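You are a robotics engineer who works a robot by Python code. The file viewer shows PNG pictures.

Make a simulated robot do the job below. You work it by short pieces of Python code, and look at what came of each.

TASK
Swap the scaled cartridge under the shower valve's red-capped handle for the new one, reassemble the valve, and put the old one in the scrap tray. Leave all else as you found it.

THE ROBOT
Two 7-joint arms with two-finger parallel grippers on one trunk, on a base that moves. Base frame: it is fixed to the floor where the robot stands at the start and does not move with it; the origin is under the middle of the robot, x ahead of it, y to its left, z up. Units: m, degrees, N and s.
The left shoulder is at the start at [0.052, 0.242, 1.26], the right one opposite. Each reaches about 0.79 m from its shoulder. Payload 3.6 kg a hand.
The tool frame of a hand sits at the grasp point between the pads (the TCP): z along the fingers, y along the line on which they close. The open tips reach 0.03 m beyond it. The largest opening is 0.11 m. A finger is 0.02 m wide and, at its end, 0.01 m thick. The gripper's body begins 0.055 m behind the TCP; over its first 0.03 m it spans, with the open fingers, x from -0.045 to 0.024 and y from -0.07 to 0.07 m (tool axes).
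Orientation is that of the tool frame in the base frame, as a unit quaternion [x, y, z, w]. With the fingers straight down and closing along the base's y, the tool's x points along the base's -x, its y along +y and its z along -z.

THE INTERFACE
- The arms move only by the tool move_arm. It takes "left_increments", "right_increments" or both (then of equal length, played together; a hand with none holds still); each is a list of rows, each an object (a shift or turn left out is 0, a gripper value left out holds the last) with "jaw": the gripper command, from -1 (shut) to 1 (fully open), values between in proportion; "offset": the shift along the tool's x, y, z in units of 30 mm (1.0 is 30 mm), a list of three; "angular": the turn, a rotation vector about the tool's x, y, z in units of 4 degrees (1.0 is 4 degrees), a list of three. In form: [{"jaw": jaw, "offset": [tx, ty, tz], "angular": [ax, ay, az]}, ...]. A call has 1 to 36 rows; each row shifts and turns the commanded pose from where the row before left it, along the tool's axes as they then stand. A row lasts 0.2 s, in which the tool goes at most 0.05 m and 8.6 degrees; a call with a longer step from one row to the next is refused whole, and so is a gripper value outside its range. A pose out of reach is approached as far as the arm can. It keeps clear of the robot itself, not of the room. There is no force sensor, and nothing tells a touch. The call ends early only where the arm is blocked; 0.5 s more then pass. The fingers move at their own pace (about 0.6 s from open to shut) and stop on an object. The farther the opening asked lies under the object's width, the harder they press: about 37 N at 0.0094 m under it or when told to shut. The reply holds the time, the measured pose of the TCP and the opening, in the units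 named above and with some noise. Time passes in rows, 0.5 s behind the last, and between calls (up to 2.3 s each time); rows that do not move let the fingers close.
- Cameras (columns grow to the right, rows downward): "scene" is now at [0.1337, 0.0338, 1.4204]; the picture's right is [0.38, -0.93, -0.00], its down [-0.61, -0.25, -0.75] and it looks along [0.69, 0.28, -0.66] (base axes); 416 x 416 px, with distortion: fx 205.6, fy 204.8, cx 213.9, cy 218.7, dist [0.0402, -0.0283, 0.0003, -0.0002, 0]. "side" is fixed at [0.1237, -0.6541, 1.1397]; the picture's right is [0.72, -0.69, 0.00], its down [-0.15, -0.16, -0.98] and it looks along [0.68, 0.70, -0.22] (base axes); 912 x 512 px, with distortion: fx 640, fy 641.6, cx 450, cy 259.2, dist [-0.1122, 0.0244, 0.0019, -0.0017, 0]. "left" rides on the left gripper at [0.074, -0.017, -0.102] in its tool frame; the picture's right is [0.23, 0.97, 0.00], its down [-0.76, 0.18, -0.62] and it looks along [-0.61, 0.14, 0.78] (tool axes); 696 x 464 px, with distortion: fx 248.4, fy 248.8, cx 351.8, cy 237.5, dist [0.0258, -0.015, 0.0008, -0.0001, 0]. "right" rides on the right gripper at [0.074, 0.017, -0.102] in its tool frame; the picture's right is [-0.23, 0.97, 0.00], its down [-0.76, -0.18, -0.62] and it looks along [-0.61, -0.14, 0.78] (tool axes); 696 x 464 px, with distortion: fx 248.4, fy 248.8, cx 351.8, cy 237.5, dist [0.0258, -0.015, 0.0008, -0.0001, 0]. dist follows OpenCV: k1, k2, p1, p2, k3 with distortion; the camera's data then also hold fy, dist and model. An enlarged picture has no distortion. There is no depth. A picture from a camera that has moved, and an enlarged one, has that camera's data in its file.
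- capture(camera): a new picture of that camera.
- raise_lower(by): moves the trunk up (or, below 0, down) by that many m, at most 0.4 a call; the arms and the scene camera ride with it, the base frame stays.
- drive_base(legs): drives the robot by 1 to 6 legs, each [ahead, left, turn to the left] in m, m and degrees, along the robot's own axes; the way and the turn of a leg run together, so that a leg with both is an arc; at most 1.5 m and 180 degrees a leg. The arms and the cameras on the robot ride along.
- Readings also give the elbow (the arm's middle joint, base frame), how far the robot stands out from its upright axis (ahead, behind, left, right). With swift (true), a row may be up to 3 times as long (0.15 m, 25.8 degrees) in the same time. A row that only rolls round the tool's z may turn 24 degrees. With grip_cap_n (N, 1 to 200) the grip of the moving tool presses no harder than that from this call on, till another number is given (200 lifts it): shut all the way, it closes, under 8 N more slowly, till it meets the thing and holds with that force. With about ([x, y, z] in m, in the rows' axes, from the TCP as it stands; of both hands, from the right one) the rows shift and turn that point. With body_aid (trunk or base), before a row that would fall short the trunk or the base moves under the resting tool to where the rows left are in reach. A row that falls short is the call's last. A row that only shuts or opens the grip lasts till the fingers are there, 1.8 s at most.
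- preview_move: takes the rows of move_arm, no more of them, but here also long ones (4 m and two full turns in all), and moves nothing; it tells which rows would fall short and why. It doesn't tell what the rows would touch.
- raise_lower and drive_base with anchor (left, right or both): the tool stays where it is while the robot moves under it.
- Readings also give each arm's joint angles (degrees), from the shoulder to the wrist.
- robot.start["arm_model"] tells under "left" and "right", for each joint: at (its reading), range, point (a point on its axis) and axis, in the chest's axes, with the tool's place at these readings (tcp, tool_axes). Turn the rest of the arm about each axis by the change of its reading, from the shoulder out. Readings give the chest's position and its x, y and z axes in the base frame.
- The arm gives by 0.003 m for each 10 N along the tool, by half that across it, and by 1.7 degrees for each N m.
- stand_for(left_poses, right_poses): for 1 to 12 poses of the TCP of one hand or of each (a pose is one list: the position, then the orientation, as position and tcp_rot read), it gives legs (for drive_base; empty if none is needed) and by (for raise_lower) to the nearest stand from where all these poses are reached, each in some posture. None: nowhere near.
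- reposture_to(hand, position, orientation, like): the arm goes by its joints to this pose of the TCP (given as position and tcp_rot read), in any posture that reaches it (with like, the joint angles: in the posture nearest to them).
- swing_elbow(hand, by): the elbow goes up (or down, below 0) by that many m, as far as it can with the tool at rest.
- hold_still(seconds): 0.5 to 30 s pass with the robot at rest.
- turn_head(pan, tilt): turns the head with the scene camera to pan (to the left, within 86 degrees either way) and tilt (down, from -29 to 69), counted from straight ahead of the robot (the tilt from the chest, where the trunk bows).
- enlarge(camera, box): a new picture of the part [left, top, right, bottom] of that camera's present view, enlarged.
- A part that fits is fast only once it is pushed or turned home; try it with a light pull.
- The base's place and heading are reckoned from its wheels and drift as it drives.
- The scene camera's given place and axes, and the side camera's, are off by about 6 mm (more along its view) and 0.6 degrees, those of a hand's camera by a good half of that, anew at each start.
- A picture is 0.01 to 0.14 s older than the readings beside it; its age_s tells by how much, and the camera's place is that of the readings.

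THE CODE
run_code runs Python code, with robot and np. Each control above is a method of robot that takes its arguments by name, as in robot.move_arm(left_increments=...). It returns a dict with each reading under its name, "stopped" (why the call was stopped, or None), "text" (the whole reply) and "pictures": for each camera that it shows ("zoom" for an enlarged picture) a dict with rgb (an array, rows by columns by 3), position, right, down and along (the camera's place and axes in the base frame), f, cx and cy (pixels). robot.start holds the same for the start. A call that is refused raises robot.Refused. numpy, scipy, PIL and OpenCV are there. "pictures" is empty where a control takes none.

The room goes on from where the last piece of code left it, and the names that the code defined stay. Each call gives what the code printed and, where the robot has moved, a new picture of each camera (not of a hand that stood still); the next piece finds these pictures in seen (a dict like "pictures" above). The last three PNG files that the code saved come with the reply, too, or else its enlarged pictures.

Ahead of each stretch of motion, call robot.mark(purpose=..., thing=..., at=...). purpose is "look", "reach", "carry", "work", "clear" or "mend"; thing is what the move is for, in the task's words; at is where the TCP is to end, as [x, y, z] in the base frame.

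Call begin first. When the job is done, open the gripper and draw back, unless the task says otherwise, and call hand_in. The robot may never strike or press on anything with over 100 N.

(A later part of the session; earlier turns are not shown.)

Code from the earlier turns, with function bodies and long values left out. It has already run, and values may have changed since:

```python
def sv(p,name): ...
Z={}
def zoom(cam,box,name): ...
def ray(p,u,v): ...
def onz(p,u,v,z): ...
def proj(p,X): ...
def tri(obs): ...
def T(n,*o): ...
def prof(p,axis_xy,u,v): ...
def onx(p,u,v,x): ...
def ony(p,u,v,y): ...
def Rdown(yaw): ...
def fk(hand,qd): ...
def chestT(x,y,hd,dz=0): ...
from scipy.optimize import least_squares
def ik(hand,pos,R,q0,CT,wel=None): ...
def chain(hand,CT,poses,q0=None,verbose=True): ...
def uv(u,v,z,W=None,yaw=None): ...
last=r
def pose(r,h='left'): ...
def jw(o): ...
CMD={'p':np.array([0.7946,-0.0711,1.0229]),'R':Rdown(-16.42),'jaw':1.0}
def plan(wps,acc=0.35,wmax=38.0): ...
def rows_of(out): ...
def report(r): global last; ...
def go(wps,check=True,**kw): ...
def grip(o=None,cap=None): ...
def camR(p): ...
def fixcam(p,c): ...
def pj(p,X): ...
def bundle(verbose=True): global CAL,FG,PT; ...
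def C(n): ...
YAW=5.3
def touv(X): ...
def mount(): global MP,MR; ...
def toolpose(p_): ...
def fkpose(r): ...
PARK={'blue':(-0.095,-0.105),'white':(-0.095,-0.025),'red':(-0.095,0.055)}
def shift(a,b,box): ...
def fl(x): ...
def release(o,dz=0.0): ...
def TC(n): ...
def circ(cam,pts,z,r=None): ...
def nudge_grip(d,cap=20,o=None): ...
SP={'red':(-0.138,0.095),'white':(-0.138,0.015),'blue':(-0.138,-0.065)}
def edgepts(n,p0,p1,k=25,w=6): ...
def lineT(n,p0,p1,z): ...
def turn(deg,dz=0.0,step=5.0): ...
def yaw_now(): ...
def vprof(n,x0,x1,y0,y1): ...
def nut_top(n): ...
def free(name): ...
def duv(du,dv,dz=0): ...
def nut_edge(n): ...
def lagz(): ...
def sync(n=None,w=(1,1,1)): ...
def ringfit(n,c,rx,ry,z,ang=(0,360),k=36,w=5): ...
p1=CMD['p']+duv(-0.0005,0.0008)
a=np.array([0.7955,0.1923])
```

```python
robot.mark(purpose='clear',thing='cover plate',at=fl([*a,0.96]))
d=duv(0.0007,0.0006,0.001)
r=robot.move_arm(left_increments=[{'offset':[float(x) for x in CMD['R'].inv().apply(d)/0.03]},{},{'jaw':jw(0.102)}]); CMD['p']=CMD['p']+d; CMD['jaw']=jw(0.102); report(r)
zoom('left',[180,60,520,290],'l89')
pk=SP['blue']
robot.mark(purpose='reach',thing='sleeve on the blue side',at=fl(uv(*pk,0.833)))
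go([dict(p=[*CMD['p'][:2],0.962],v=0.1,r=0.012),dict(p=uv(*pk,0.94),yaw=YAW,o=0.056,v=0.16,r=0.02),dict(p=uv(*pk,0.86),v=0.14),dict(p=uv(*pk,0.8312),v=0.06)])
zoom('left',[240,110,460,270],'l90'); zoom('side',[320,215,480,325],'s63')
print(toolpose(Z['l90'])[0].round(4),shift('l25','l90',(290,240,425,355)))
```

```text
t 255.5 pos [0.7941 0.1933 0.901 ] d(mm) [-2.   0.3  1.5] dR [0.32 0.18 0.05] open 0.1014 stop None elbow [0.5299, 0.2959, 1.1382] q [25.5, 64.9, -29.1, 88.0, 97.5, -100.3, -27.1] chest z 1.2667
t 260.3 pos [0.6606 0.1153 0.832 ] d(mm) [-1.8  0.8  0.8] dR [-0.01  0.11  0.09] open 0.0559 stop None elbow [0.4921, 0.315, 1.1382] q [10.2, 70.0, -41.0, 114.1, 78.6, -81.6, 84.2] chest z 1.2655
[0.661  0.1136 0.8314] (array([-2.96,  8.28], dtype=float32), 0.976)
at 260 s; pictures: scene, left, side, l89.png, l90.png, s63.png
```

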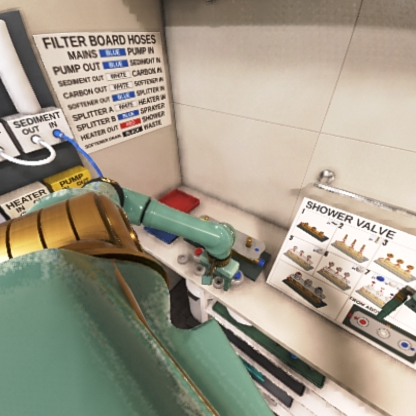

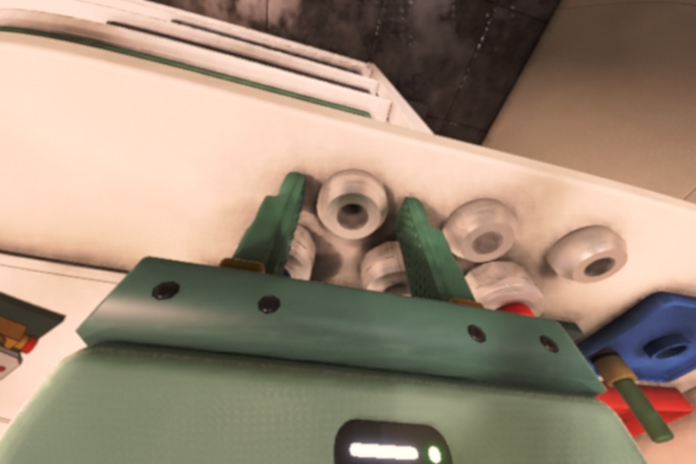

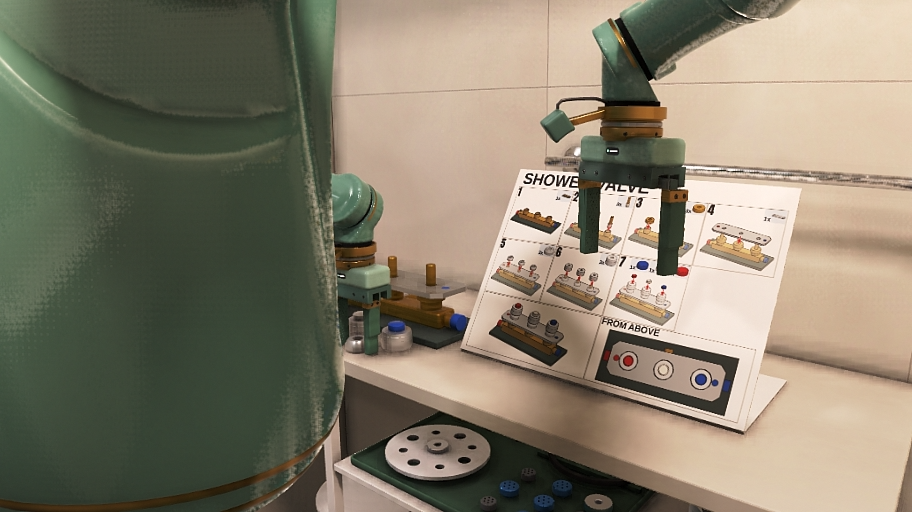

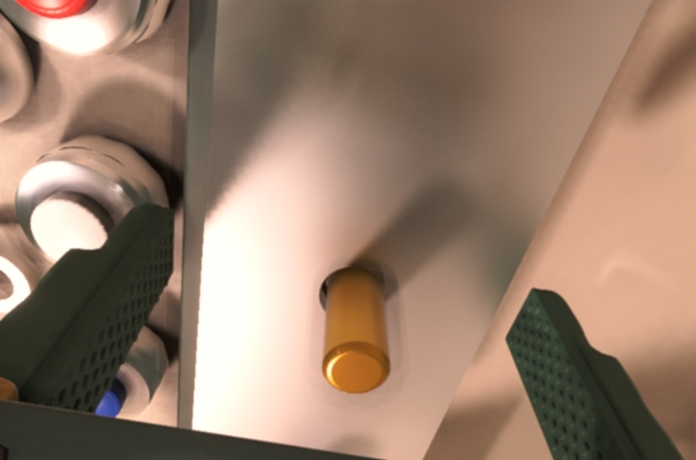

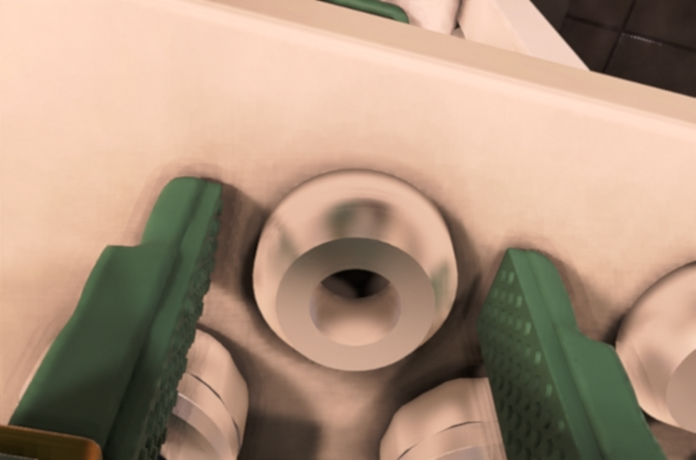

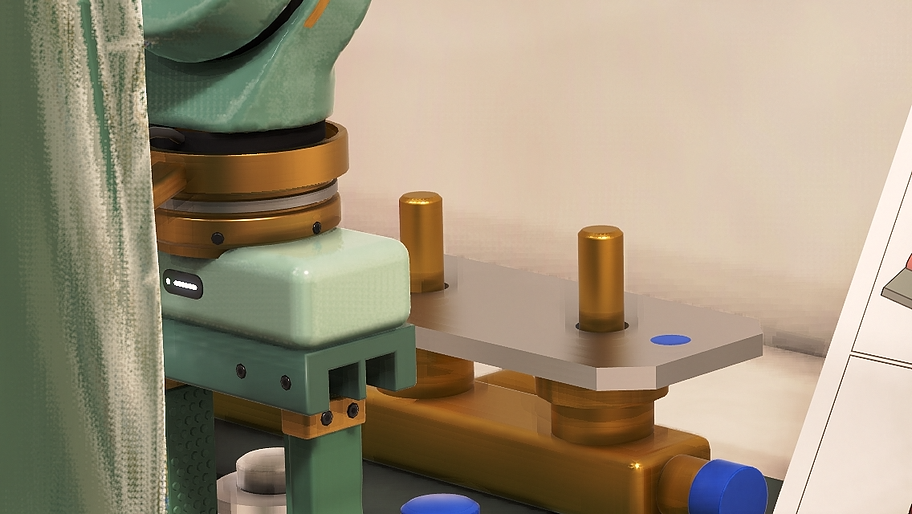

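```python
nudge_grip(duv(0.0008,-0.0005,0.0005),cap=20)
assert 0.036<last['left_opening']<0.042
zoom('left',[240,110,460,270],'l91')
def carry_to(a,zh,thing,zend,zc=0.965):
    p0=CMD['p'].copy()
    robot.mark(purpose='carry',thing=thing,at=fl([*a,zend]))
    go([dict(p=[p0[0],p0[1],zc-0.005],v=0.12,r=0.03),dict(p=[*a,zc],v=0.14,r=0.008),dict(p=[*a,zh],v=0.04)])
carry_to([0.8045,0.1028],0.9455,'sleeve on the blue side',0.909)
zoom('left',[270,110,440,250],'l92'); zoom('side',[380,225,480,305],'s64')
print(toolpose(Z['l92'])[0].round(4))
```

```text
t 262.0 pos [0.662  0.1149 0.832 ] d(mm) [-1.2  0.8  0.3] dR [-0.01  0.23  0.09] open 0.039 stop None elbow [0.4927, 0.3169, 1.1414] q [10.4, 69.8, -41.0, 113.8, 78.8, -81.8, 84.1] chest z 1.2655
t 265.4 pos [0.8025 0.1035 0.9451] d(mm) [-2.   0.7 -0.4] dR [-0.01  0.11  0.09] open 0.039 stop None elbow [0.565, 0.2678, 1.133] q [39.3, 59.7, -37.8, 96.2, 103.2, -113.9, 83.0] chest z 1.2655
[0.8028 0.1041 0.9455]
at 265 s; pictures: scene, left, side, l91.png, l92.png, s64.png
```

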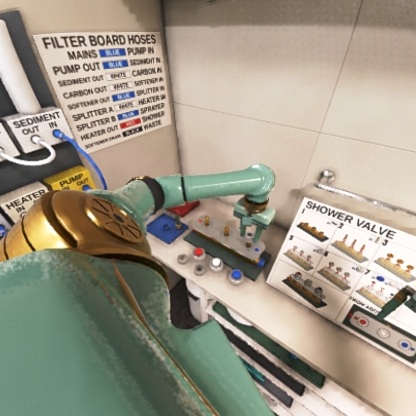

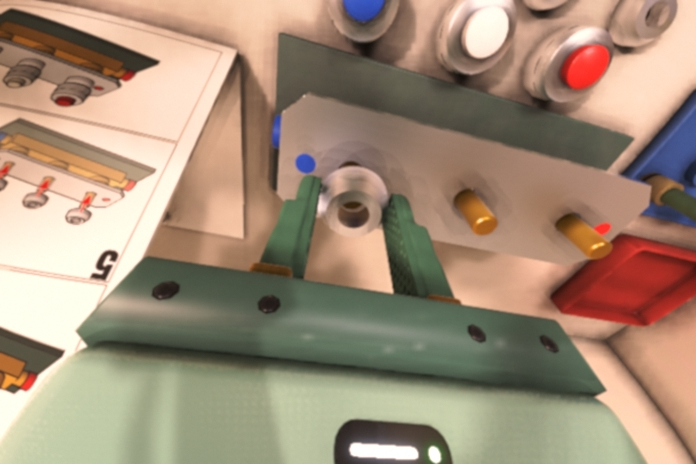

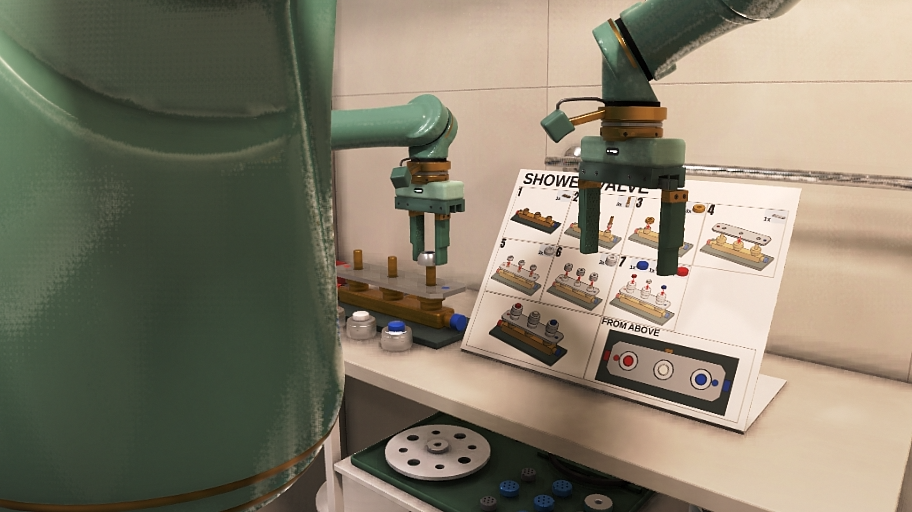

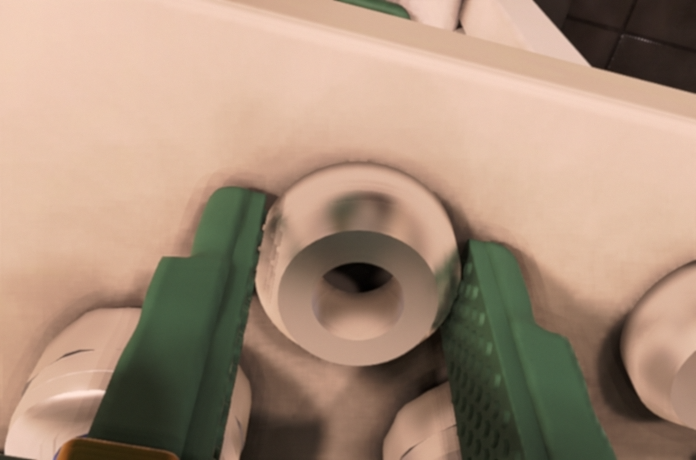

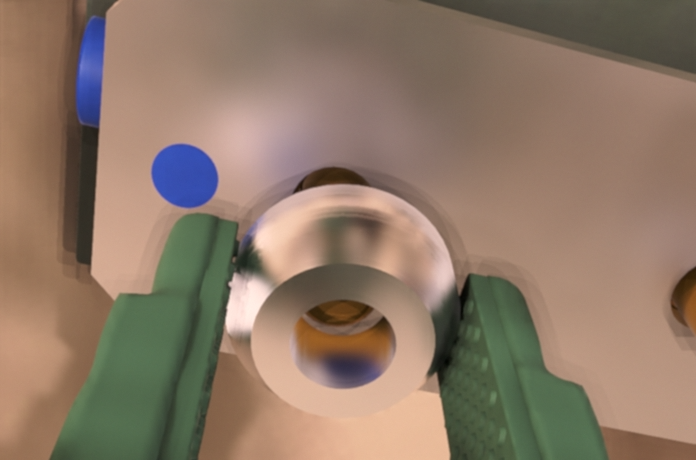

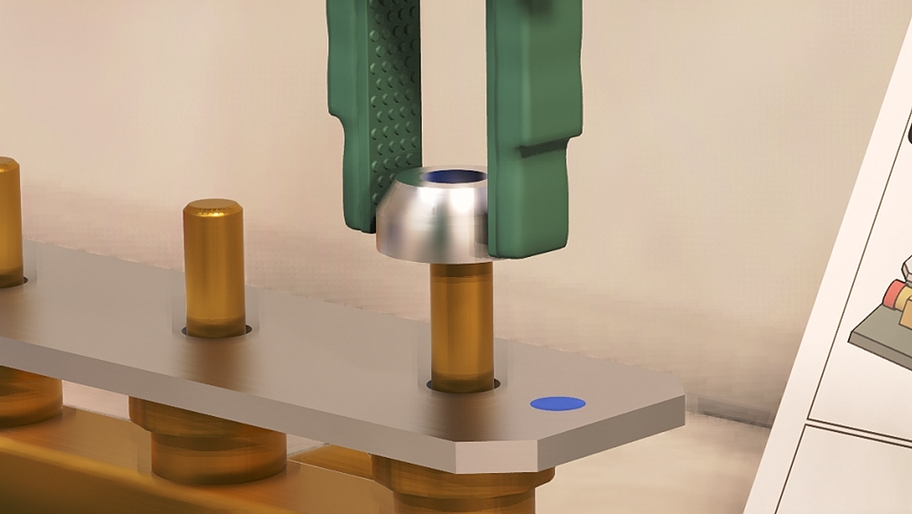

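```python
def insert(du,dv,zmid,zseat):
    p=CMD['p']+duv(du,dv); off=last['left_position'][2]-CMD['p'][2]
    go([dict(p=p+[0,0,-0.0012],v=0.012,r=0),dict(p=[p[0],p[1],zmid],v=0.018)])
    lag=last['left_position'][2]-CMD['p'][2]-off
    assert lag<0.003,('not entered',lag)
    go([dict(p=[p[0],p[1],zseat+0.004],v=0.04,r=0),dict(p=[p[0],p[1],zseat],v=0.015)])
insert(0.0017,-0.0004,0.934,0.9085)
zoom('side',[380,225,480,305],'s65')
def fetch(pk,z,o,thing,prev,zc=0.96):
    p0=CMD['p'].copy()
    robot.mark(purpose='reach',thing=thing,at=fl(uv(*pk,z)))
    go([dict(p=[p0[0],p0[1],zc],v=0.1,r=0.012),dict(p=uv(*pk,zc-0.015),o=o,v=0.16,r=0.03),dict(p=uv(*pk,0.87),v=0.14),dict(p=uv(*pk,z),v=0.06)])
robot.mark(purpose='clear',thing='sleeve on the blue side',at=fl([*CMD['p'][:2],0.96]))
release(0.056,0.0008)
zoom('left',[240,110,460,270],'l93')
pk=(SP['white'][0]+0.001,SP['white'][1])
fetch(pk,0.8322,0.056,'middle sleeve',None)
zoom('left',[240,110,460,270],'l94'); zoom('side',[380,225,480,305],'s66')
print(shift('l91','l94',(290,240,425,355)))
```

```text
t 266.7 pos [0.8044 0.1034 0.9345] d(mm) [-1.8  0.8  0.5] dR [-0.01  0.23  0.09] open 0.039 stop None elbow [0.5654, 0.2655, 1.127] q [38.7, 58.4, -37.9, 94.3, 101.3, -112.5, 81.2] chest z 1.2655
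t 267.9 pos [0.8049 0.104  0.9103] d(mm) [-1.3  1.4  1.8] dR [-0.01  0.23  0.09] open 0.039 stop None elbow [0.5599, 0.258, 1.1135] q [35.5, 55.9, -36.2, 91.7, 96.8, -109.8, 78.1] chest z 1.2663
t 268.7 pos [0.8051 0.1036 0.91  ] d(mm) [-1.1  1.   0.7] dR [-0.01  0.23  0.09] open 0.0562 stop None elbow [0.5619, 0.2556, 1.1127] q [35.6, 55.9, -36.3, 91.7, 96.8, -109.9, 78.2] chest z 1.2662
t 272.3 pos [0.6541 0.1951 0.8341] d(mm) [-1.9  0.8  1.9] dR [-0.01  0.11 -0.03] open 0.0562 stop None elbow [0.4856, 0.3394, 1.2078] q [5.7, 83.6, -44.5, 110.1, 81.4, -61.7, 69.8] chest z 1.2662
(array([ 1.93, -9.89], dtype=float32), 0.986)
at 272 s; pictures: scene, left, side, l93.png, l94.png, s66.png
```

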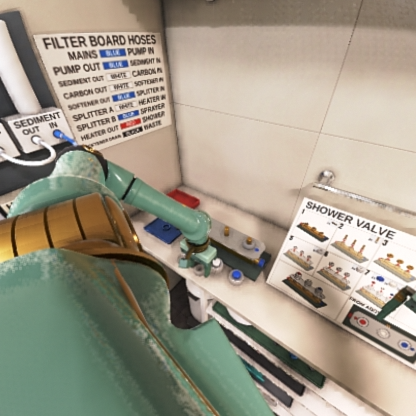

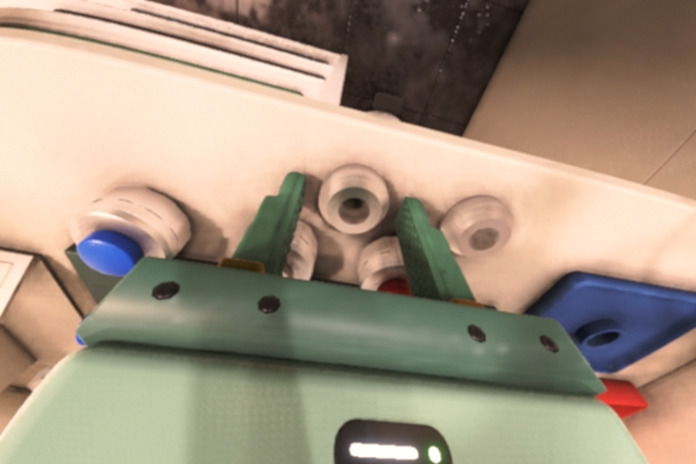

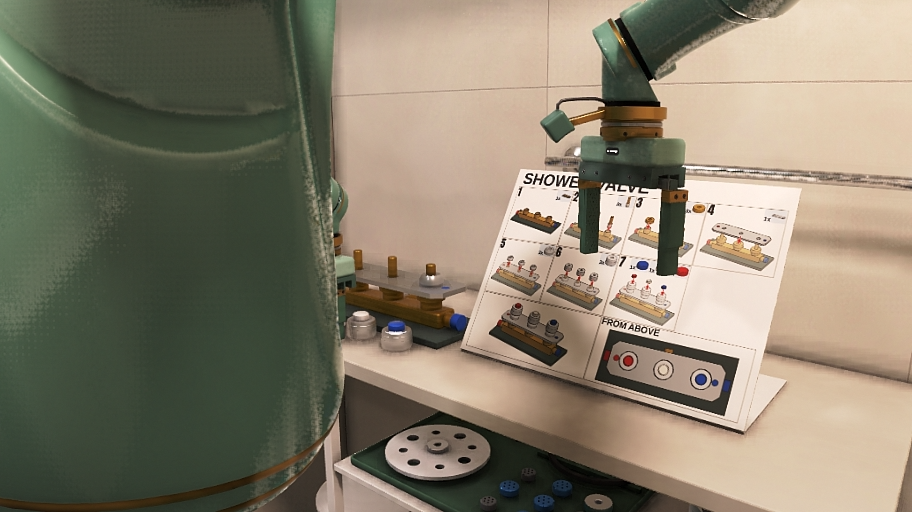

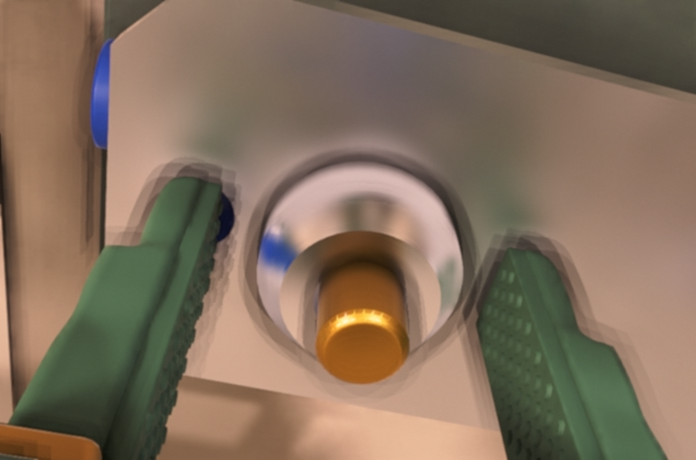

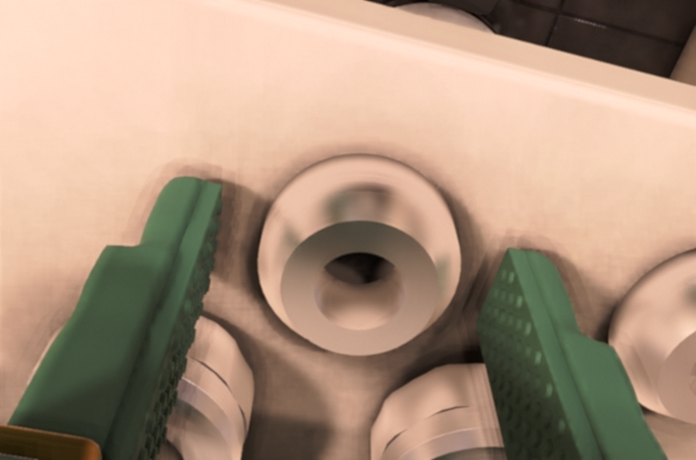

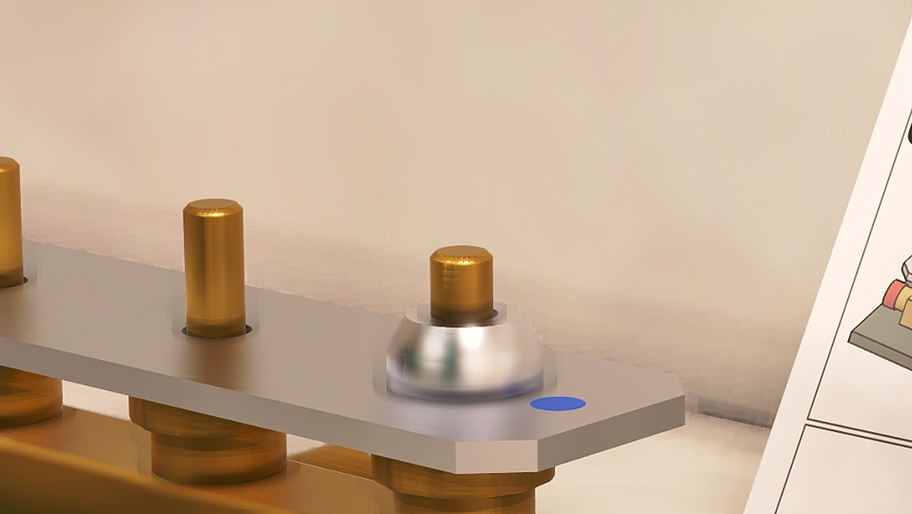

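```python
nudge_grip(duv(-0.0009,0.0003,-0.0015),cap=20)
assert 0.036<last['left_opening']<0.042
zoom('left',[240,110,460,270],'l95'); print(shift('l91','l95',(290,240,425,355)))
carry_to([0.7968,0.1923],0.9455,'middle sleeve',0.909)
zoom('left',[270,110,440,250],'l96'); zoom('side',[340,225,440,305],'s67')
print(toolpose(Z['l96'])[0].round(4))
```

```text
t 273.4 pos [0.6544 0.195  0.8323] d(mm) [-0.7  0.5  1.6] dR [-0.01  0.11 -0.03] open 0.0391 stop None elbow [0.4821, 0.3417, 1.2072] q [5.7, 83.3, -44.5, 109.7, 81.3, -61.6, 69.5] chest z 1.2663
(array([ 1.26, -4.66], dtype=float32), 0.994)
t 276.9 pos [0.7945 0.1928 0.9488] d(mm) [-2.3  0.5  3.3] dR [-0.01  0.23 -0.03] open 0.0388 stop None elbow [0.5287, 0.3032, 1.1553] q [27.0, 68.3, -26.4, 92.7, 104.2, -107.3, 67.9] chest z 1.2662
[0.7947 0.1928 0.947 ]
at 277 s; pictures: scene, left, side, l95.png, l96.png, s67.png
```

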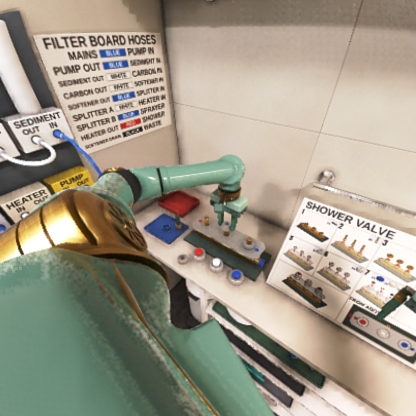

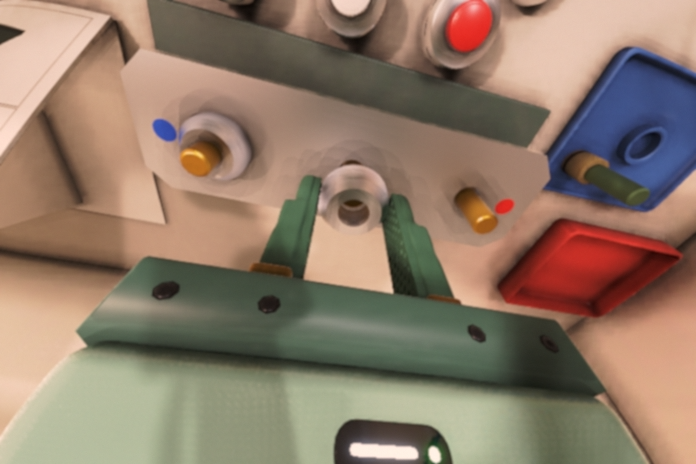

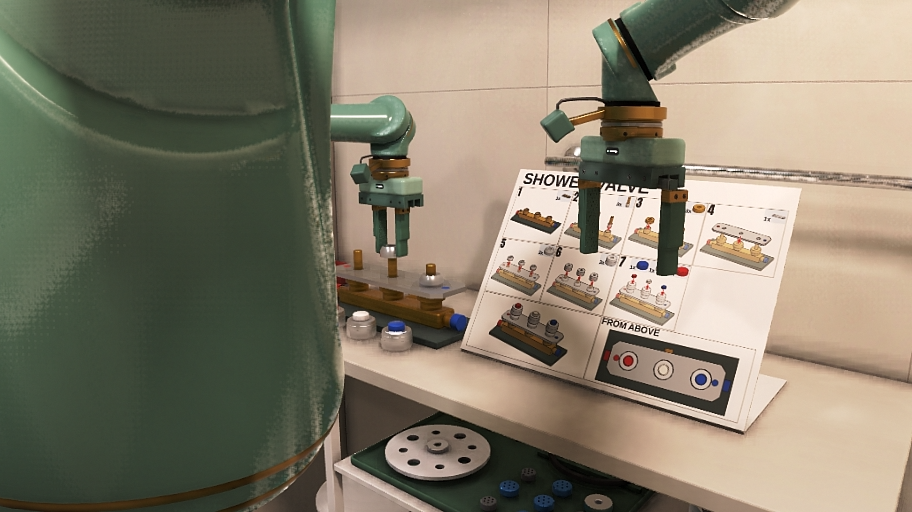

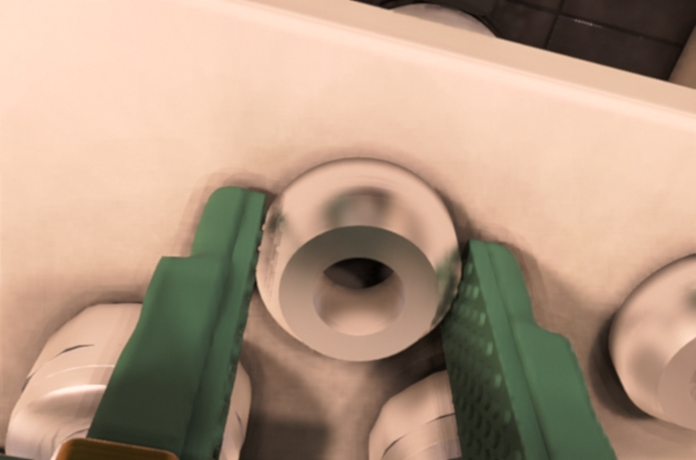

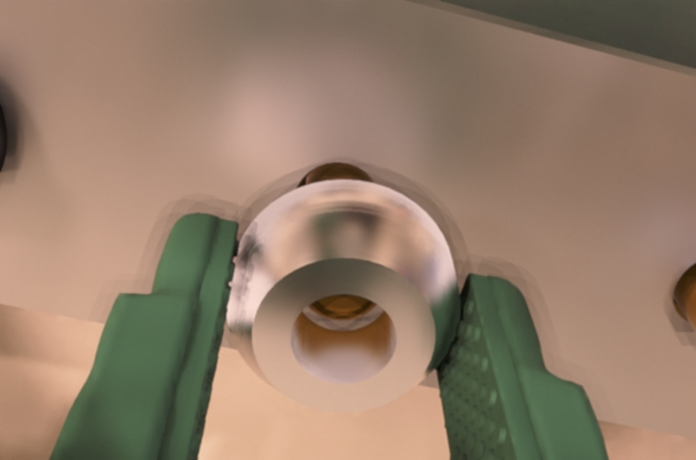

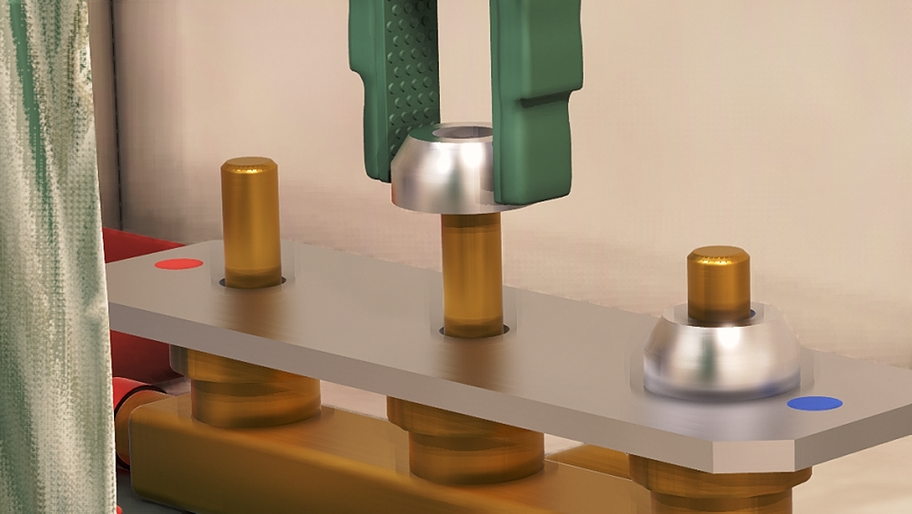

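```python
insert(0.0019,0.0005,0.932,0.9075)
zoom('side',[340,225,440,305],'s68')
robot.mark(purpose='clear',thing='middle sleeve',at=fl([*CMD['p'][:2],0.96]))
release(0.056,0.0008)
zoom('left',[240,110,460,270],'l97')
pk=(SP['red'][0]+0.001,SP['red'][1]-0.0003)
fetch(pk,0.8308,0.056,'sleeve on the red side',None)
zoom('left',[240,110,460,270],'l98'); zoom('side',[340,225,440,305],'s69')
print(shift('l91','l98',(290,240,425,355)))
```

```text
t 278.3 pos [0.7965 0.1945 0.9345] d(mm) [-2.1  1.5  2.5] dR [-0.13  0.22 -0.03] open 0.0388 stop None elbow [0.5288, 0.3031, 1.1449] q [26.7, 66.7, -26.6, 90.5, 102.2, -106.0, 65.9] chest z 1.2662
t 279.5 pos [0.7963 0.1927 0.9114] d(mm) [-2.3 -0.3  3.9] dR [-0.13  0.22 -0.03] open 0.0388 stop None elbow [0.5284, 0.2942, 1.1405] q [25.5, 64.5, -27.0, 88.0, 98.7, -103.1, 63.4] chest z 1.2662
t 280.2 pos [0.7985 0.194  0.9092] d(mm) [-0.1  1.   0.9] dR [-0.13  0.22 -0.03] open 0.0559 stop None elbow [0.5273, 0.2974, 1.1354] q [25.5, 64.2, -27.0, 87.7, 98.5, -102.9, 63.2] chest z 1.2656
t 283.8 pos [0.6458 0.2736 0.8312] d(mm) [-2.8 -0.   0.4] dR [-0.01  0.11 -0.03] open 0.0559 stop None elbow [0.4852, 0.3481, 1.2527] q [-0.2, 91.8, -47.1, 101.8, 89.8, -45.1, 50.3] chest z 1.2651
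(array([-1.41,  4.81], dtype=float32), 0.98)
at 284 s; pictures: scene, left, side, l97.png, l98.png, s69.png
```

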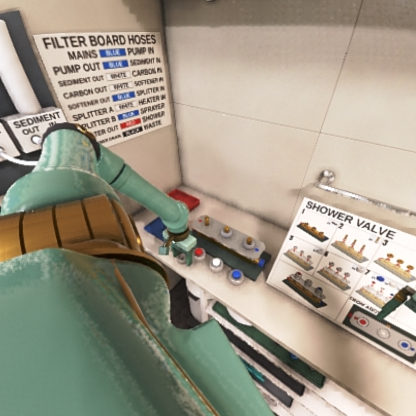

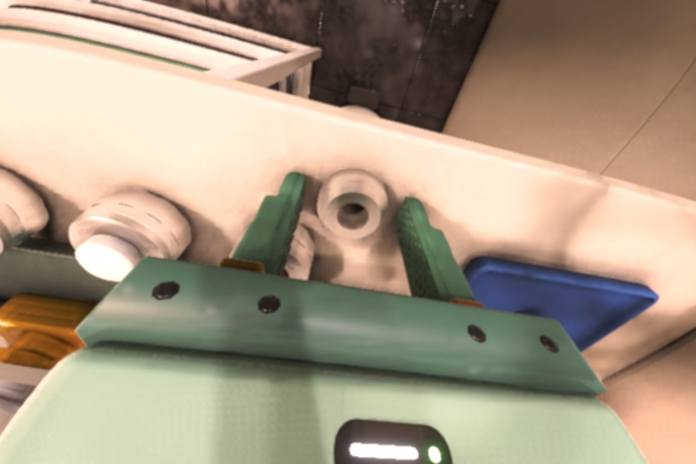

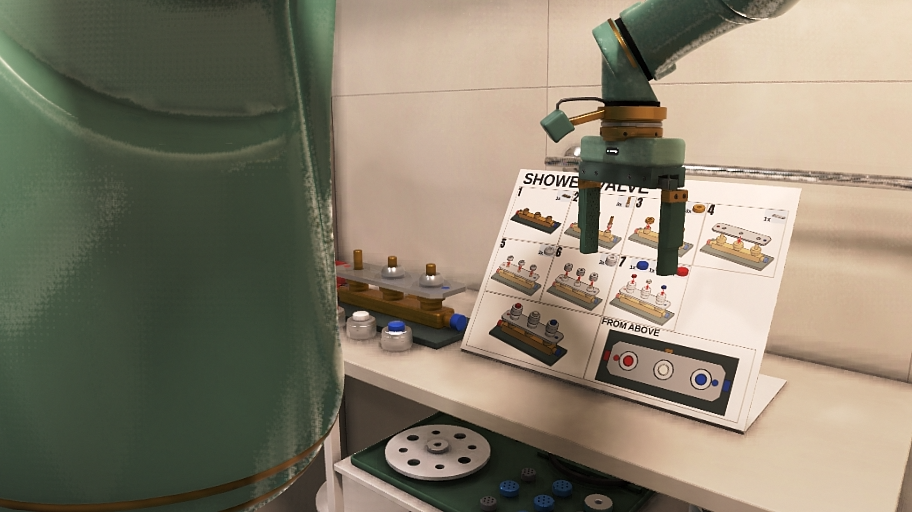

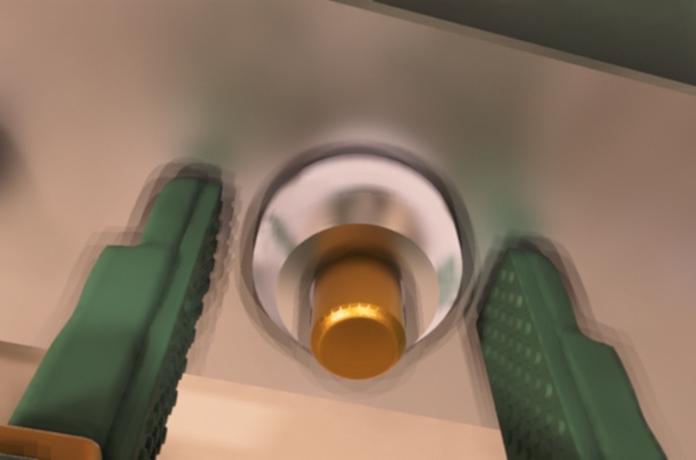

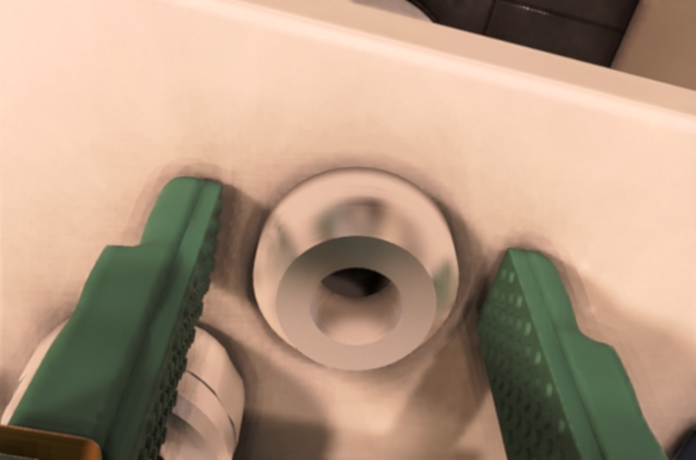

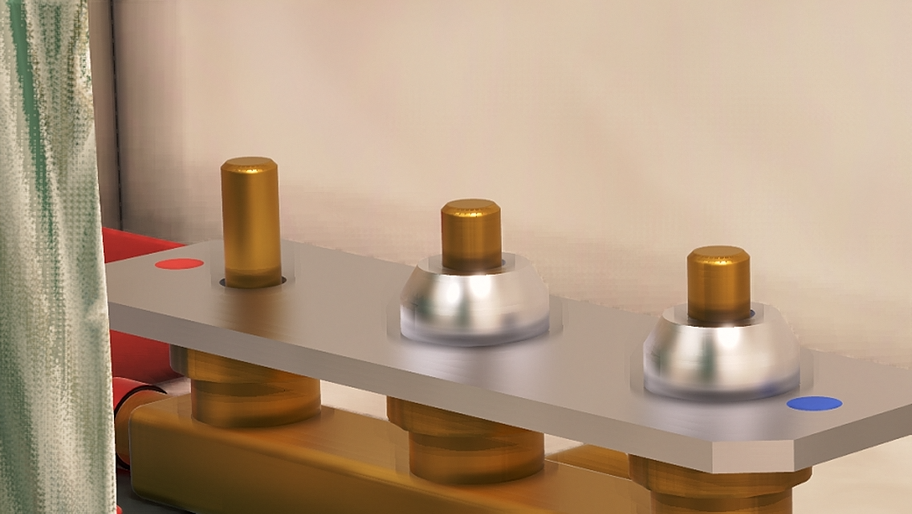

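```python
nudge_grip(duv(0.0005,-0.0002,0.0005),cap=20)
assert 0.036<last['left_opening']<0.042
zoom('left',[240,110,460,270],'l99'); print(shift('l91','l99',(290,240,425,355)))
carry_to([0.7894,0.2818],0.9455,'sleeve on the red side',0.909)
zoom('left',[270,110,440,250],'l100'); zoom('side',[320,225,420,305],'s70')
print(toolpose(Z['l100'])[0].round(4))
```

```text
t 285.5 pos [0.6466 0.2754 0.8329] d(mm) [-2.6  1.9  1.6] dR [-0.01  0.11 -0.14] open 0.0389 stop None elbow [0.4837, 0.3482, 1.2525] q [-0.1, 92.0, -47.1, 101.9, 90.1, -45.2, 50.1] chest z 1.2652
(array([ 0.49, -4.  ], dtype=float32), 0.989)
t 288.8 pos [0.7881 0.2832 0.9455] d(mm) [-1.3  1.4  0. ] dR [-0.01  0.11 -0.03] open 0.0389 stop None elbow [0.5022, 0.3265, 1.1749] q [14.2, 74.1, -14.2, 83.8, 106.2, -101.3, 51.0] chest z 1.2638
[0.7879 0.2824 0.9457]
at 289 s; pictures: scene, left, side, l99.png, l100.png, s70.png
```

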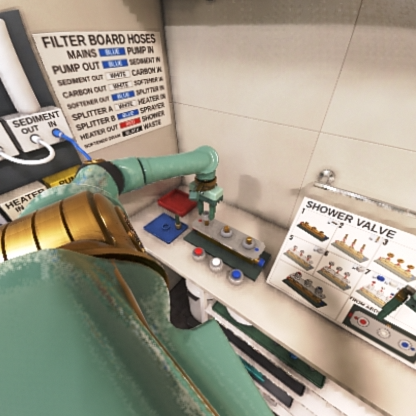

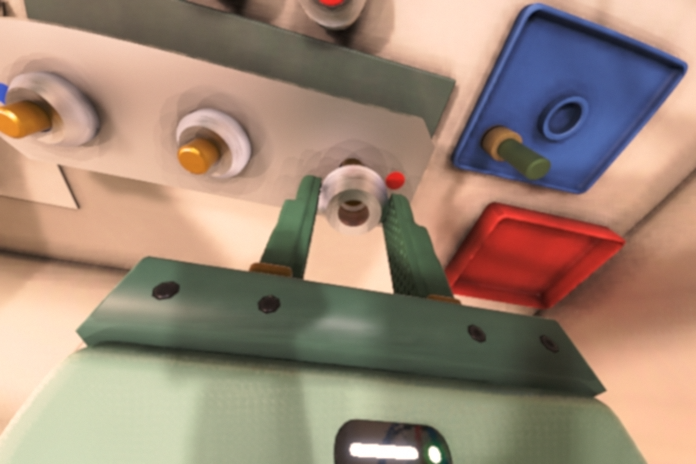

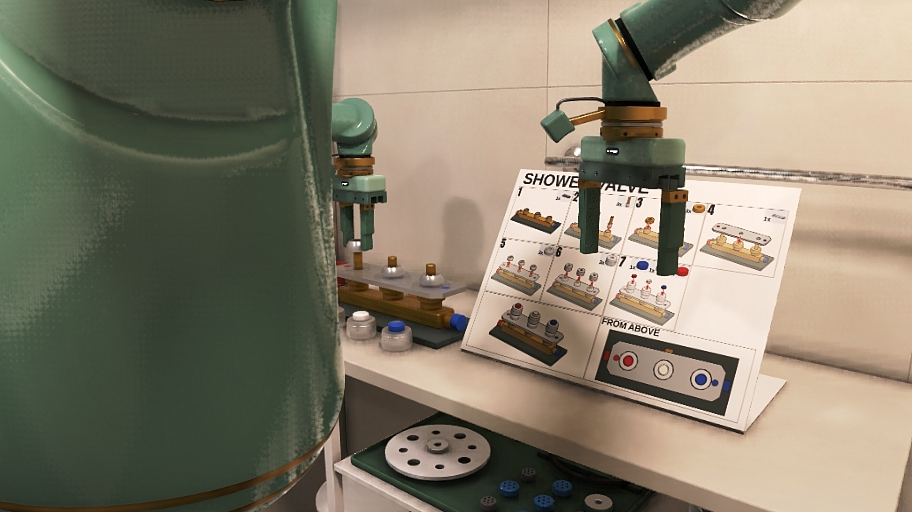

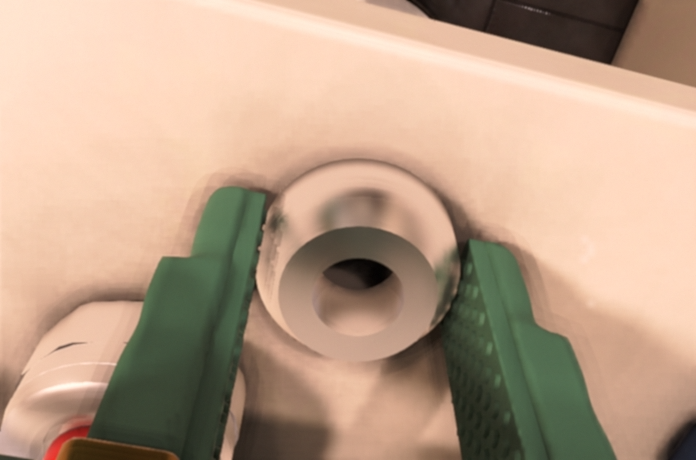

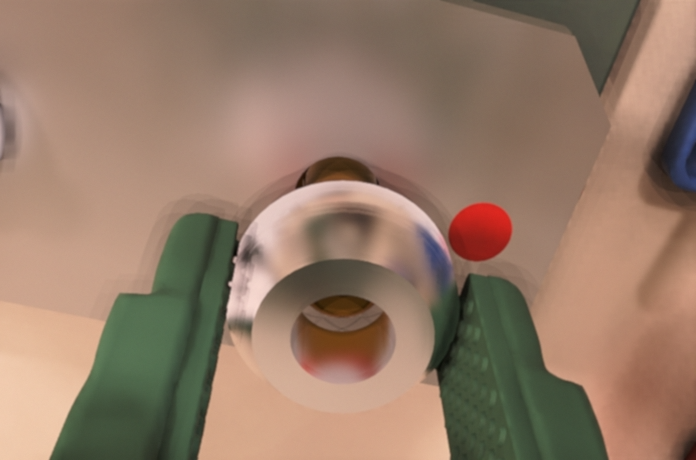

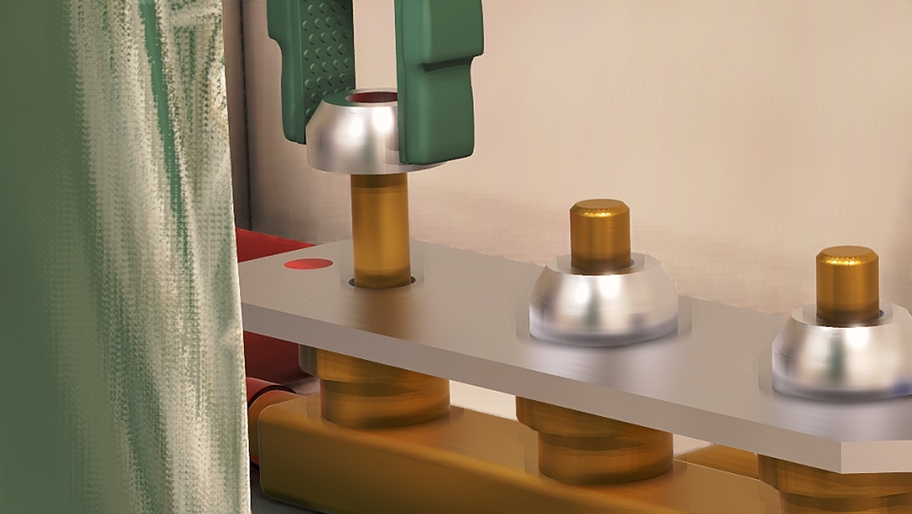

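```python
insert(0.0003,0.0003,0.934,0.9085)
robot.mark(purpose='clear',thing='sleeve on the red side',at=fl([*CMD['p'][:2],0.96]))
release(0.056,0.0008)
zoom('left',[240,110,460,270],'l101')
pk=(PARK['red'][0]+0.002,PARK['red'][1]-0.0014)
fetch(pk,0.8315,0.064,'red-capped handle',None)
zoom('left',[240,130,460,290],'l102'); zoom('side',[320,225,440,305],'s71')
print(shift('l20','l102',(275,215,445,380)),toolpose(Z['l102'])[0].round(4))
```

```text
t 289.9 pos [0.7881 0.2816 0.9354] d(mm) [-1.6 -0.5  1.4] dR [-0.01  0.11 -0.14] open 0.0389 stop None elbow [0.5061, 0.3206, 1.168] q [14.5, 72.6, -14.7, 82.7, 104.5, -100.4, 50.0] chest z 1.2638
t 291.2 pos [0.7885 0.2827 0.9118] d(mm) [-1.2  0.6  3.3] dR [-0.11 -0.01 -0.03] open 0.0389 stop None elbow [0.5079, 0.3175, 1.1537] q [14.3, 69.8, -15.4, 80.2, 101.2, -98.0, 47.6] chest z 1.2637
t 291.8 pos [0.7877 0.2836 0.9096] d(mm) [-2.   1.5  0.3] dR [-0.12  0.11 -0.03] open 0.0556 stop None elbow [0.506, 0.3161, 1.151] q [14.4, 69.8, -15.4, 80.1, 101.2, -98.1, 47.6] chest z 1.2641
t 295.1 pos [0.6935 0.238  0.8325] d(mm) [-2.7  1.2  1. ] dR [0.23 0.01 0.09] open 0.0639 stop None elbow [0.4726, 0.3406, 1.1793] q [-7.4, 77.3, -21.9, 98.2, 88.8, -69.2, 55.9] chest z 1.265
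(array([ -6.13, -11.67], dtype=float32), 0.526) [0.6948 0.2365 0.833 ]
at 295 s; pictures: scene, left, side, l101.png, l102.png, s71.png
```

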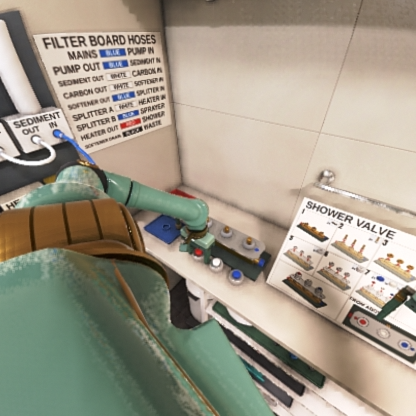

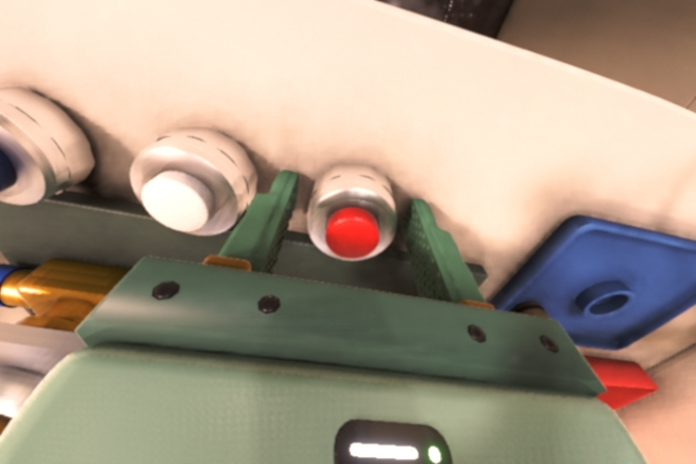

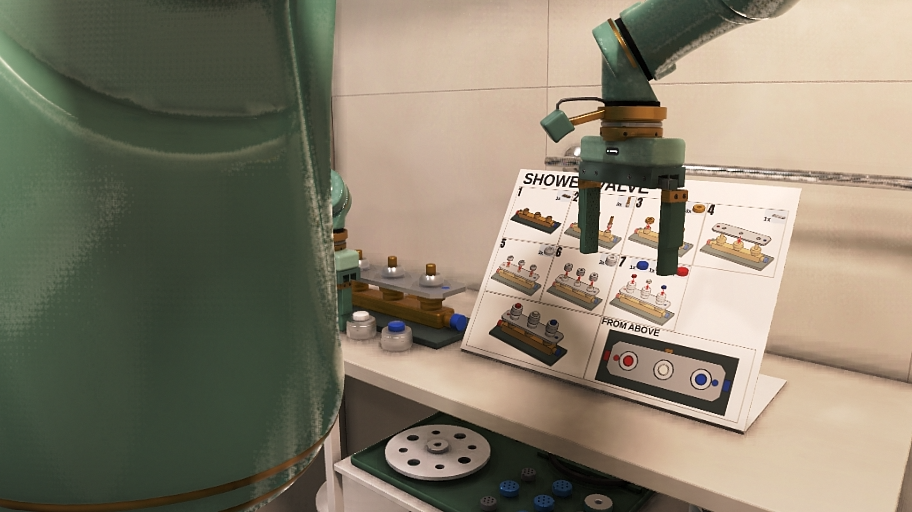

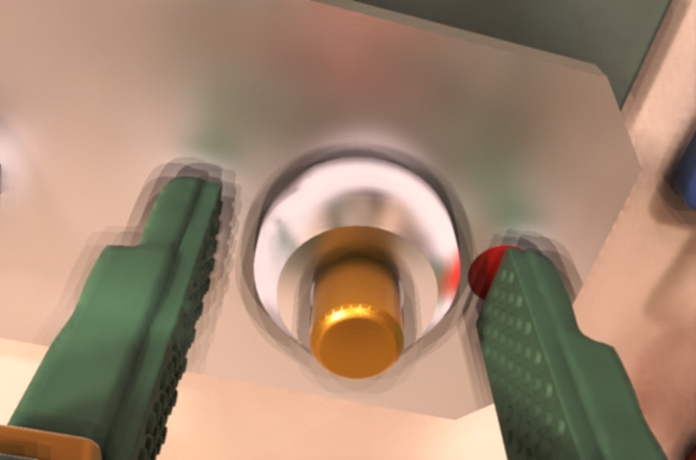

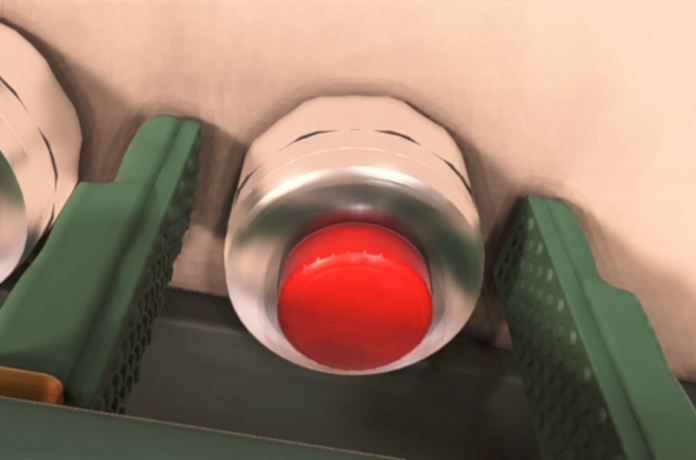

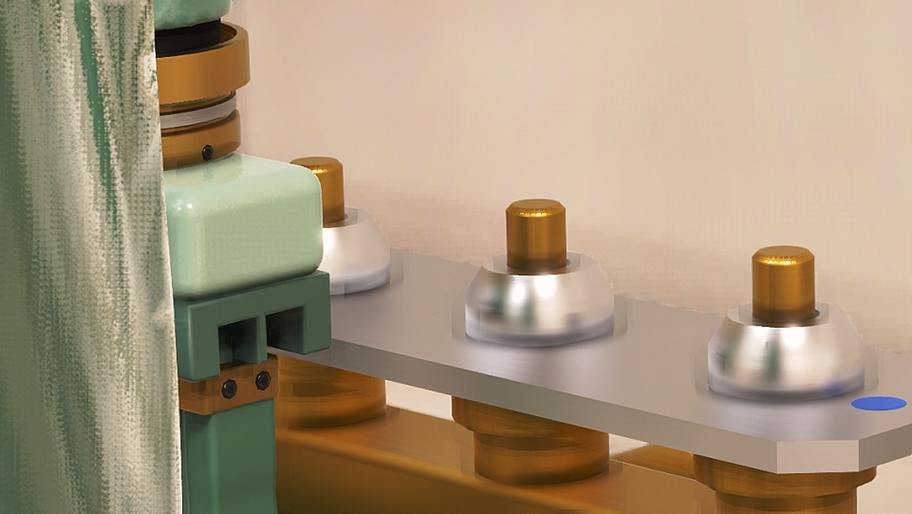

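```python
nudge_grip(duv(0,-0.0005,-0.0007),cap=20)
assert 0.044<last['left_opening']<0.05
zoom('left',[240,130,460,290],'l103')
carry_to([0.7895,0.2819],0.9445,'red-capped handle',0.928)
zoom('left',[270,110,440,250],'l104'); zoom('side',[320,205,440,305],'s72')
print(toolpose(Z['l104'])[0].round(4))
```

```text
t 296.8 pos [0.6927 0.2366 0.8326] d(mm) [-3.6  0.3  1.8] dR [0.23 0.01 0.09] open 0.0467 stop None elbow [0.4726, 0.3371, 1.1763] q [-7.0, 77.0, -22.1, 98.1, 88.8, -69.6, 56.0] chest z 1.265
t 299.9 pos [0.7885 0.283  0.9452] d(mm) [-1.   1.1  0.7] dR [0.23 0.01 0.09] open 0.0467 stop None elbow [0.5519, 0.3132, 1.3002] q [-47.5, 106.5, 14.4, 83.5, 124.3, -62.5, 36.1] chest z 1.2675
[0.789  0.2834 0.9445]
at 300 s; pictures: scene, left, side, l103.png, l104.png, s72.png
```

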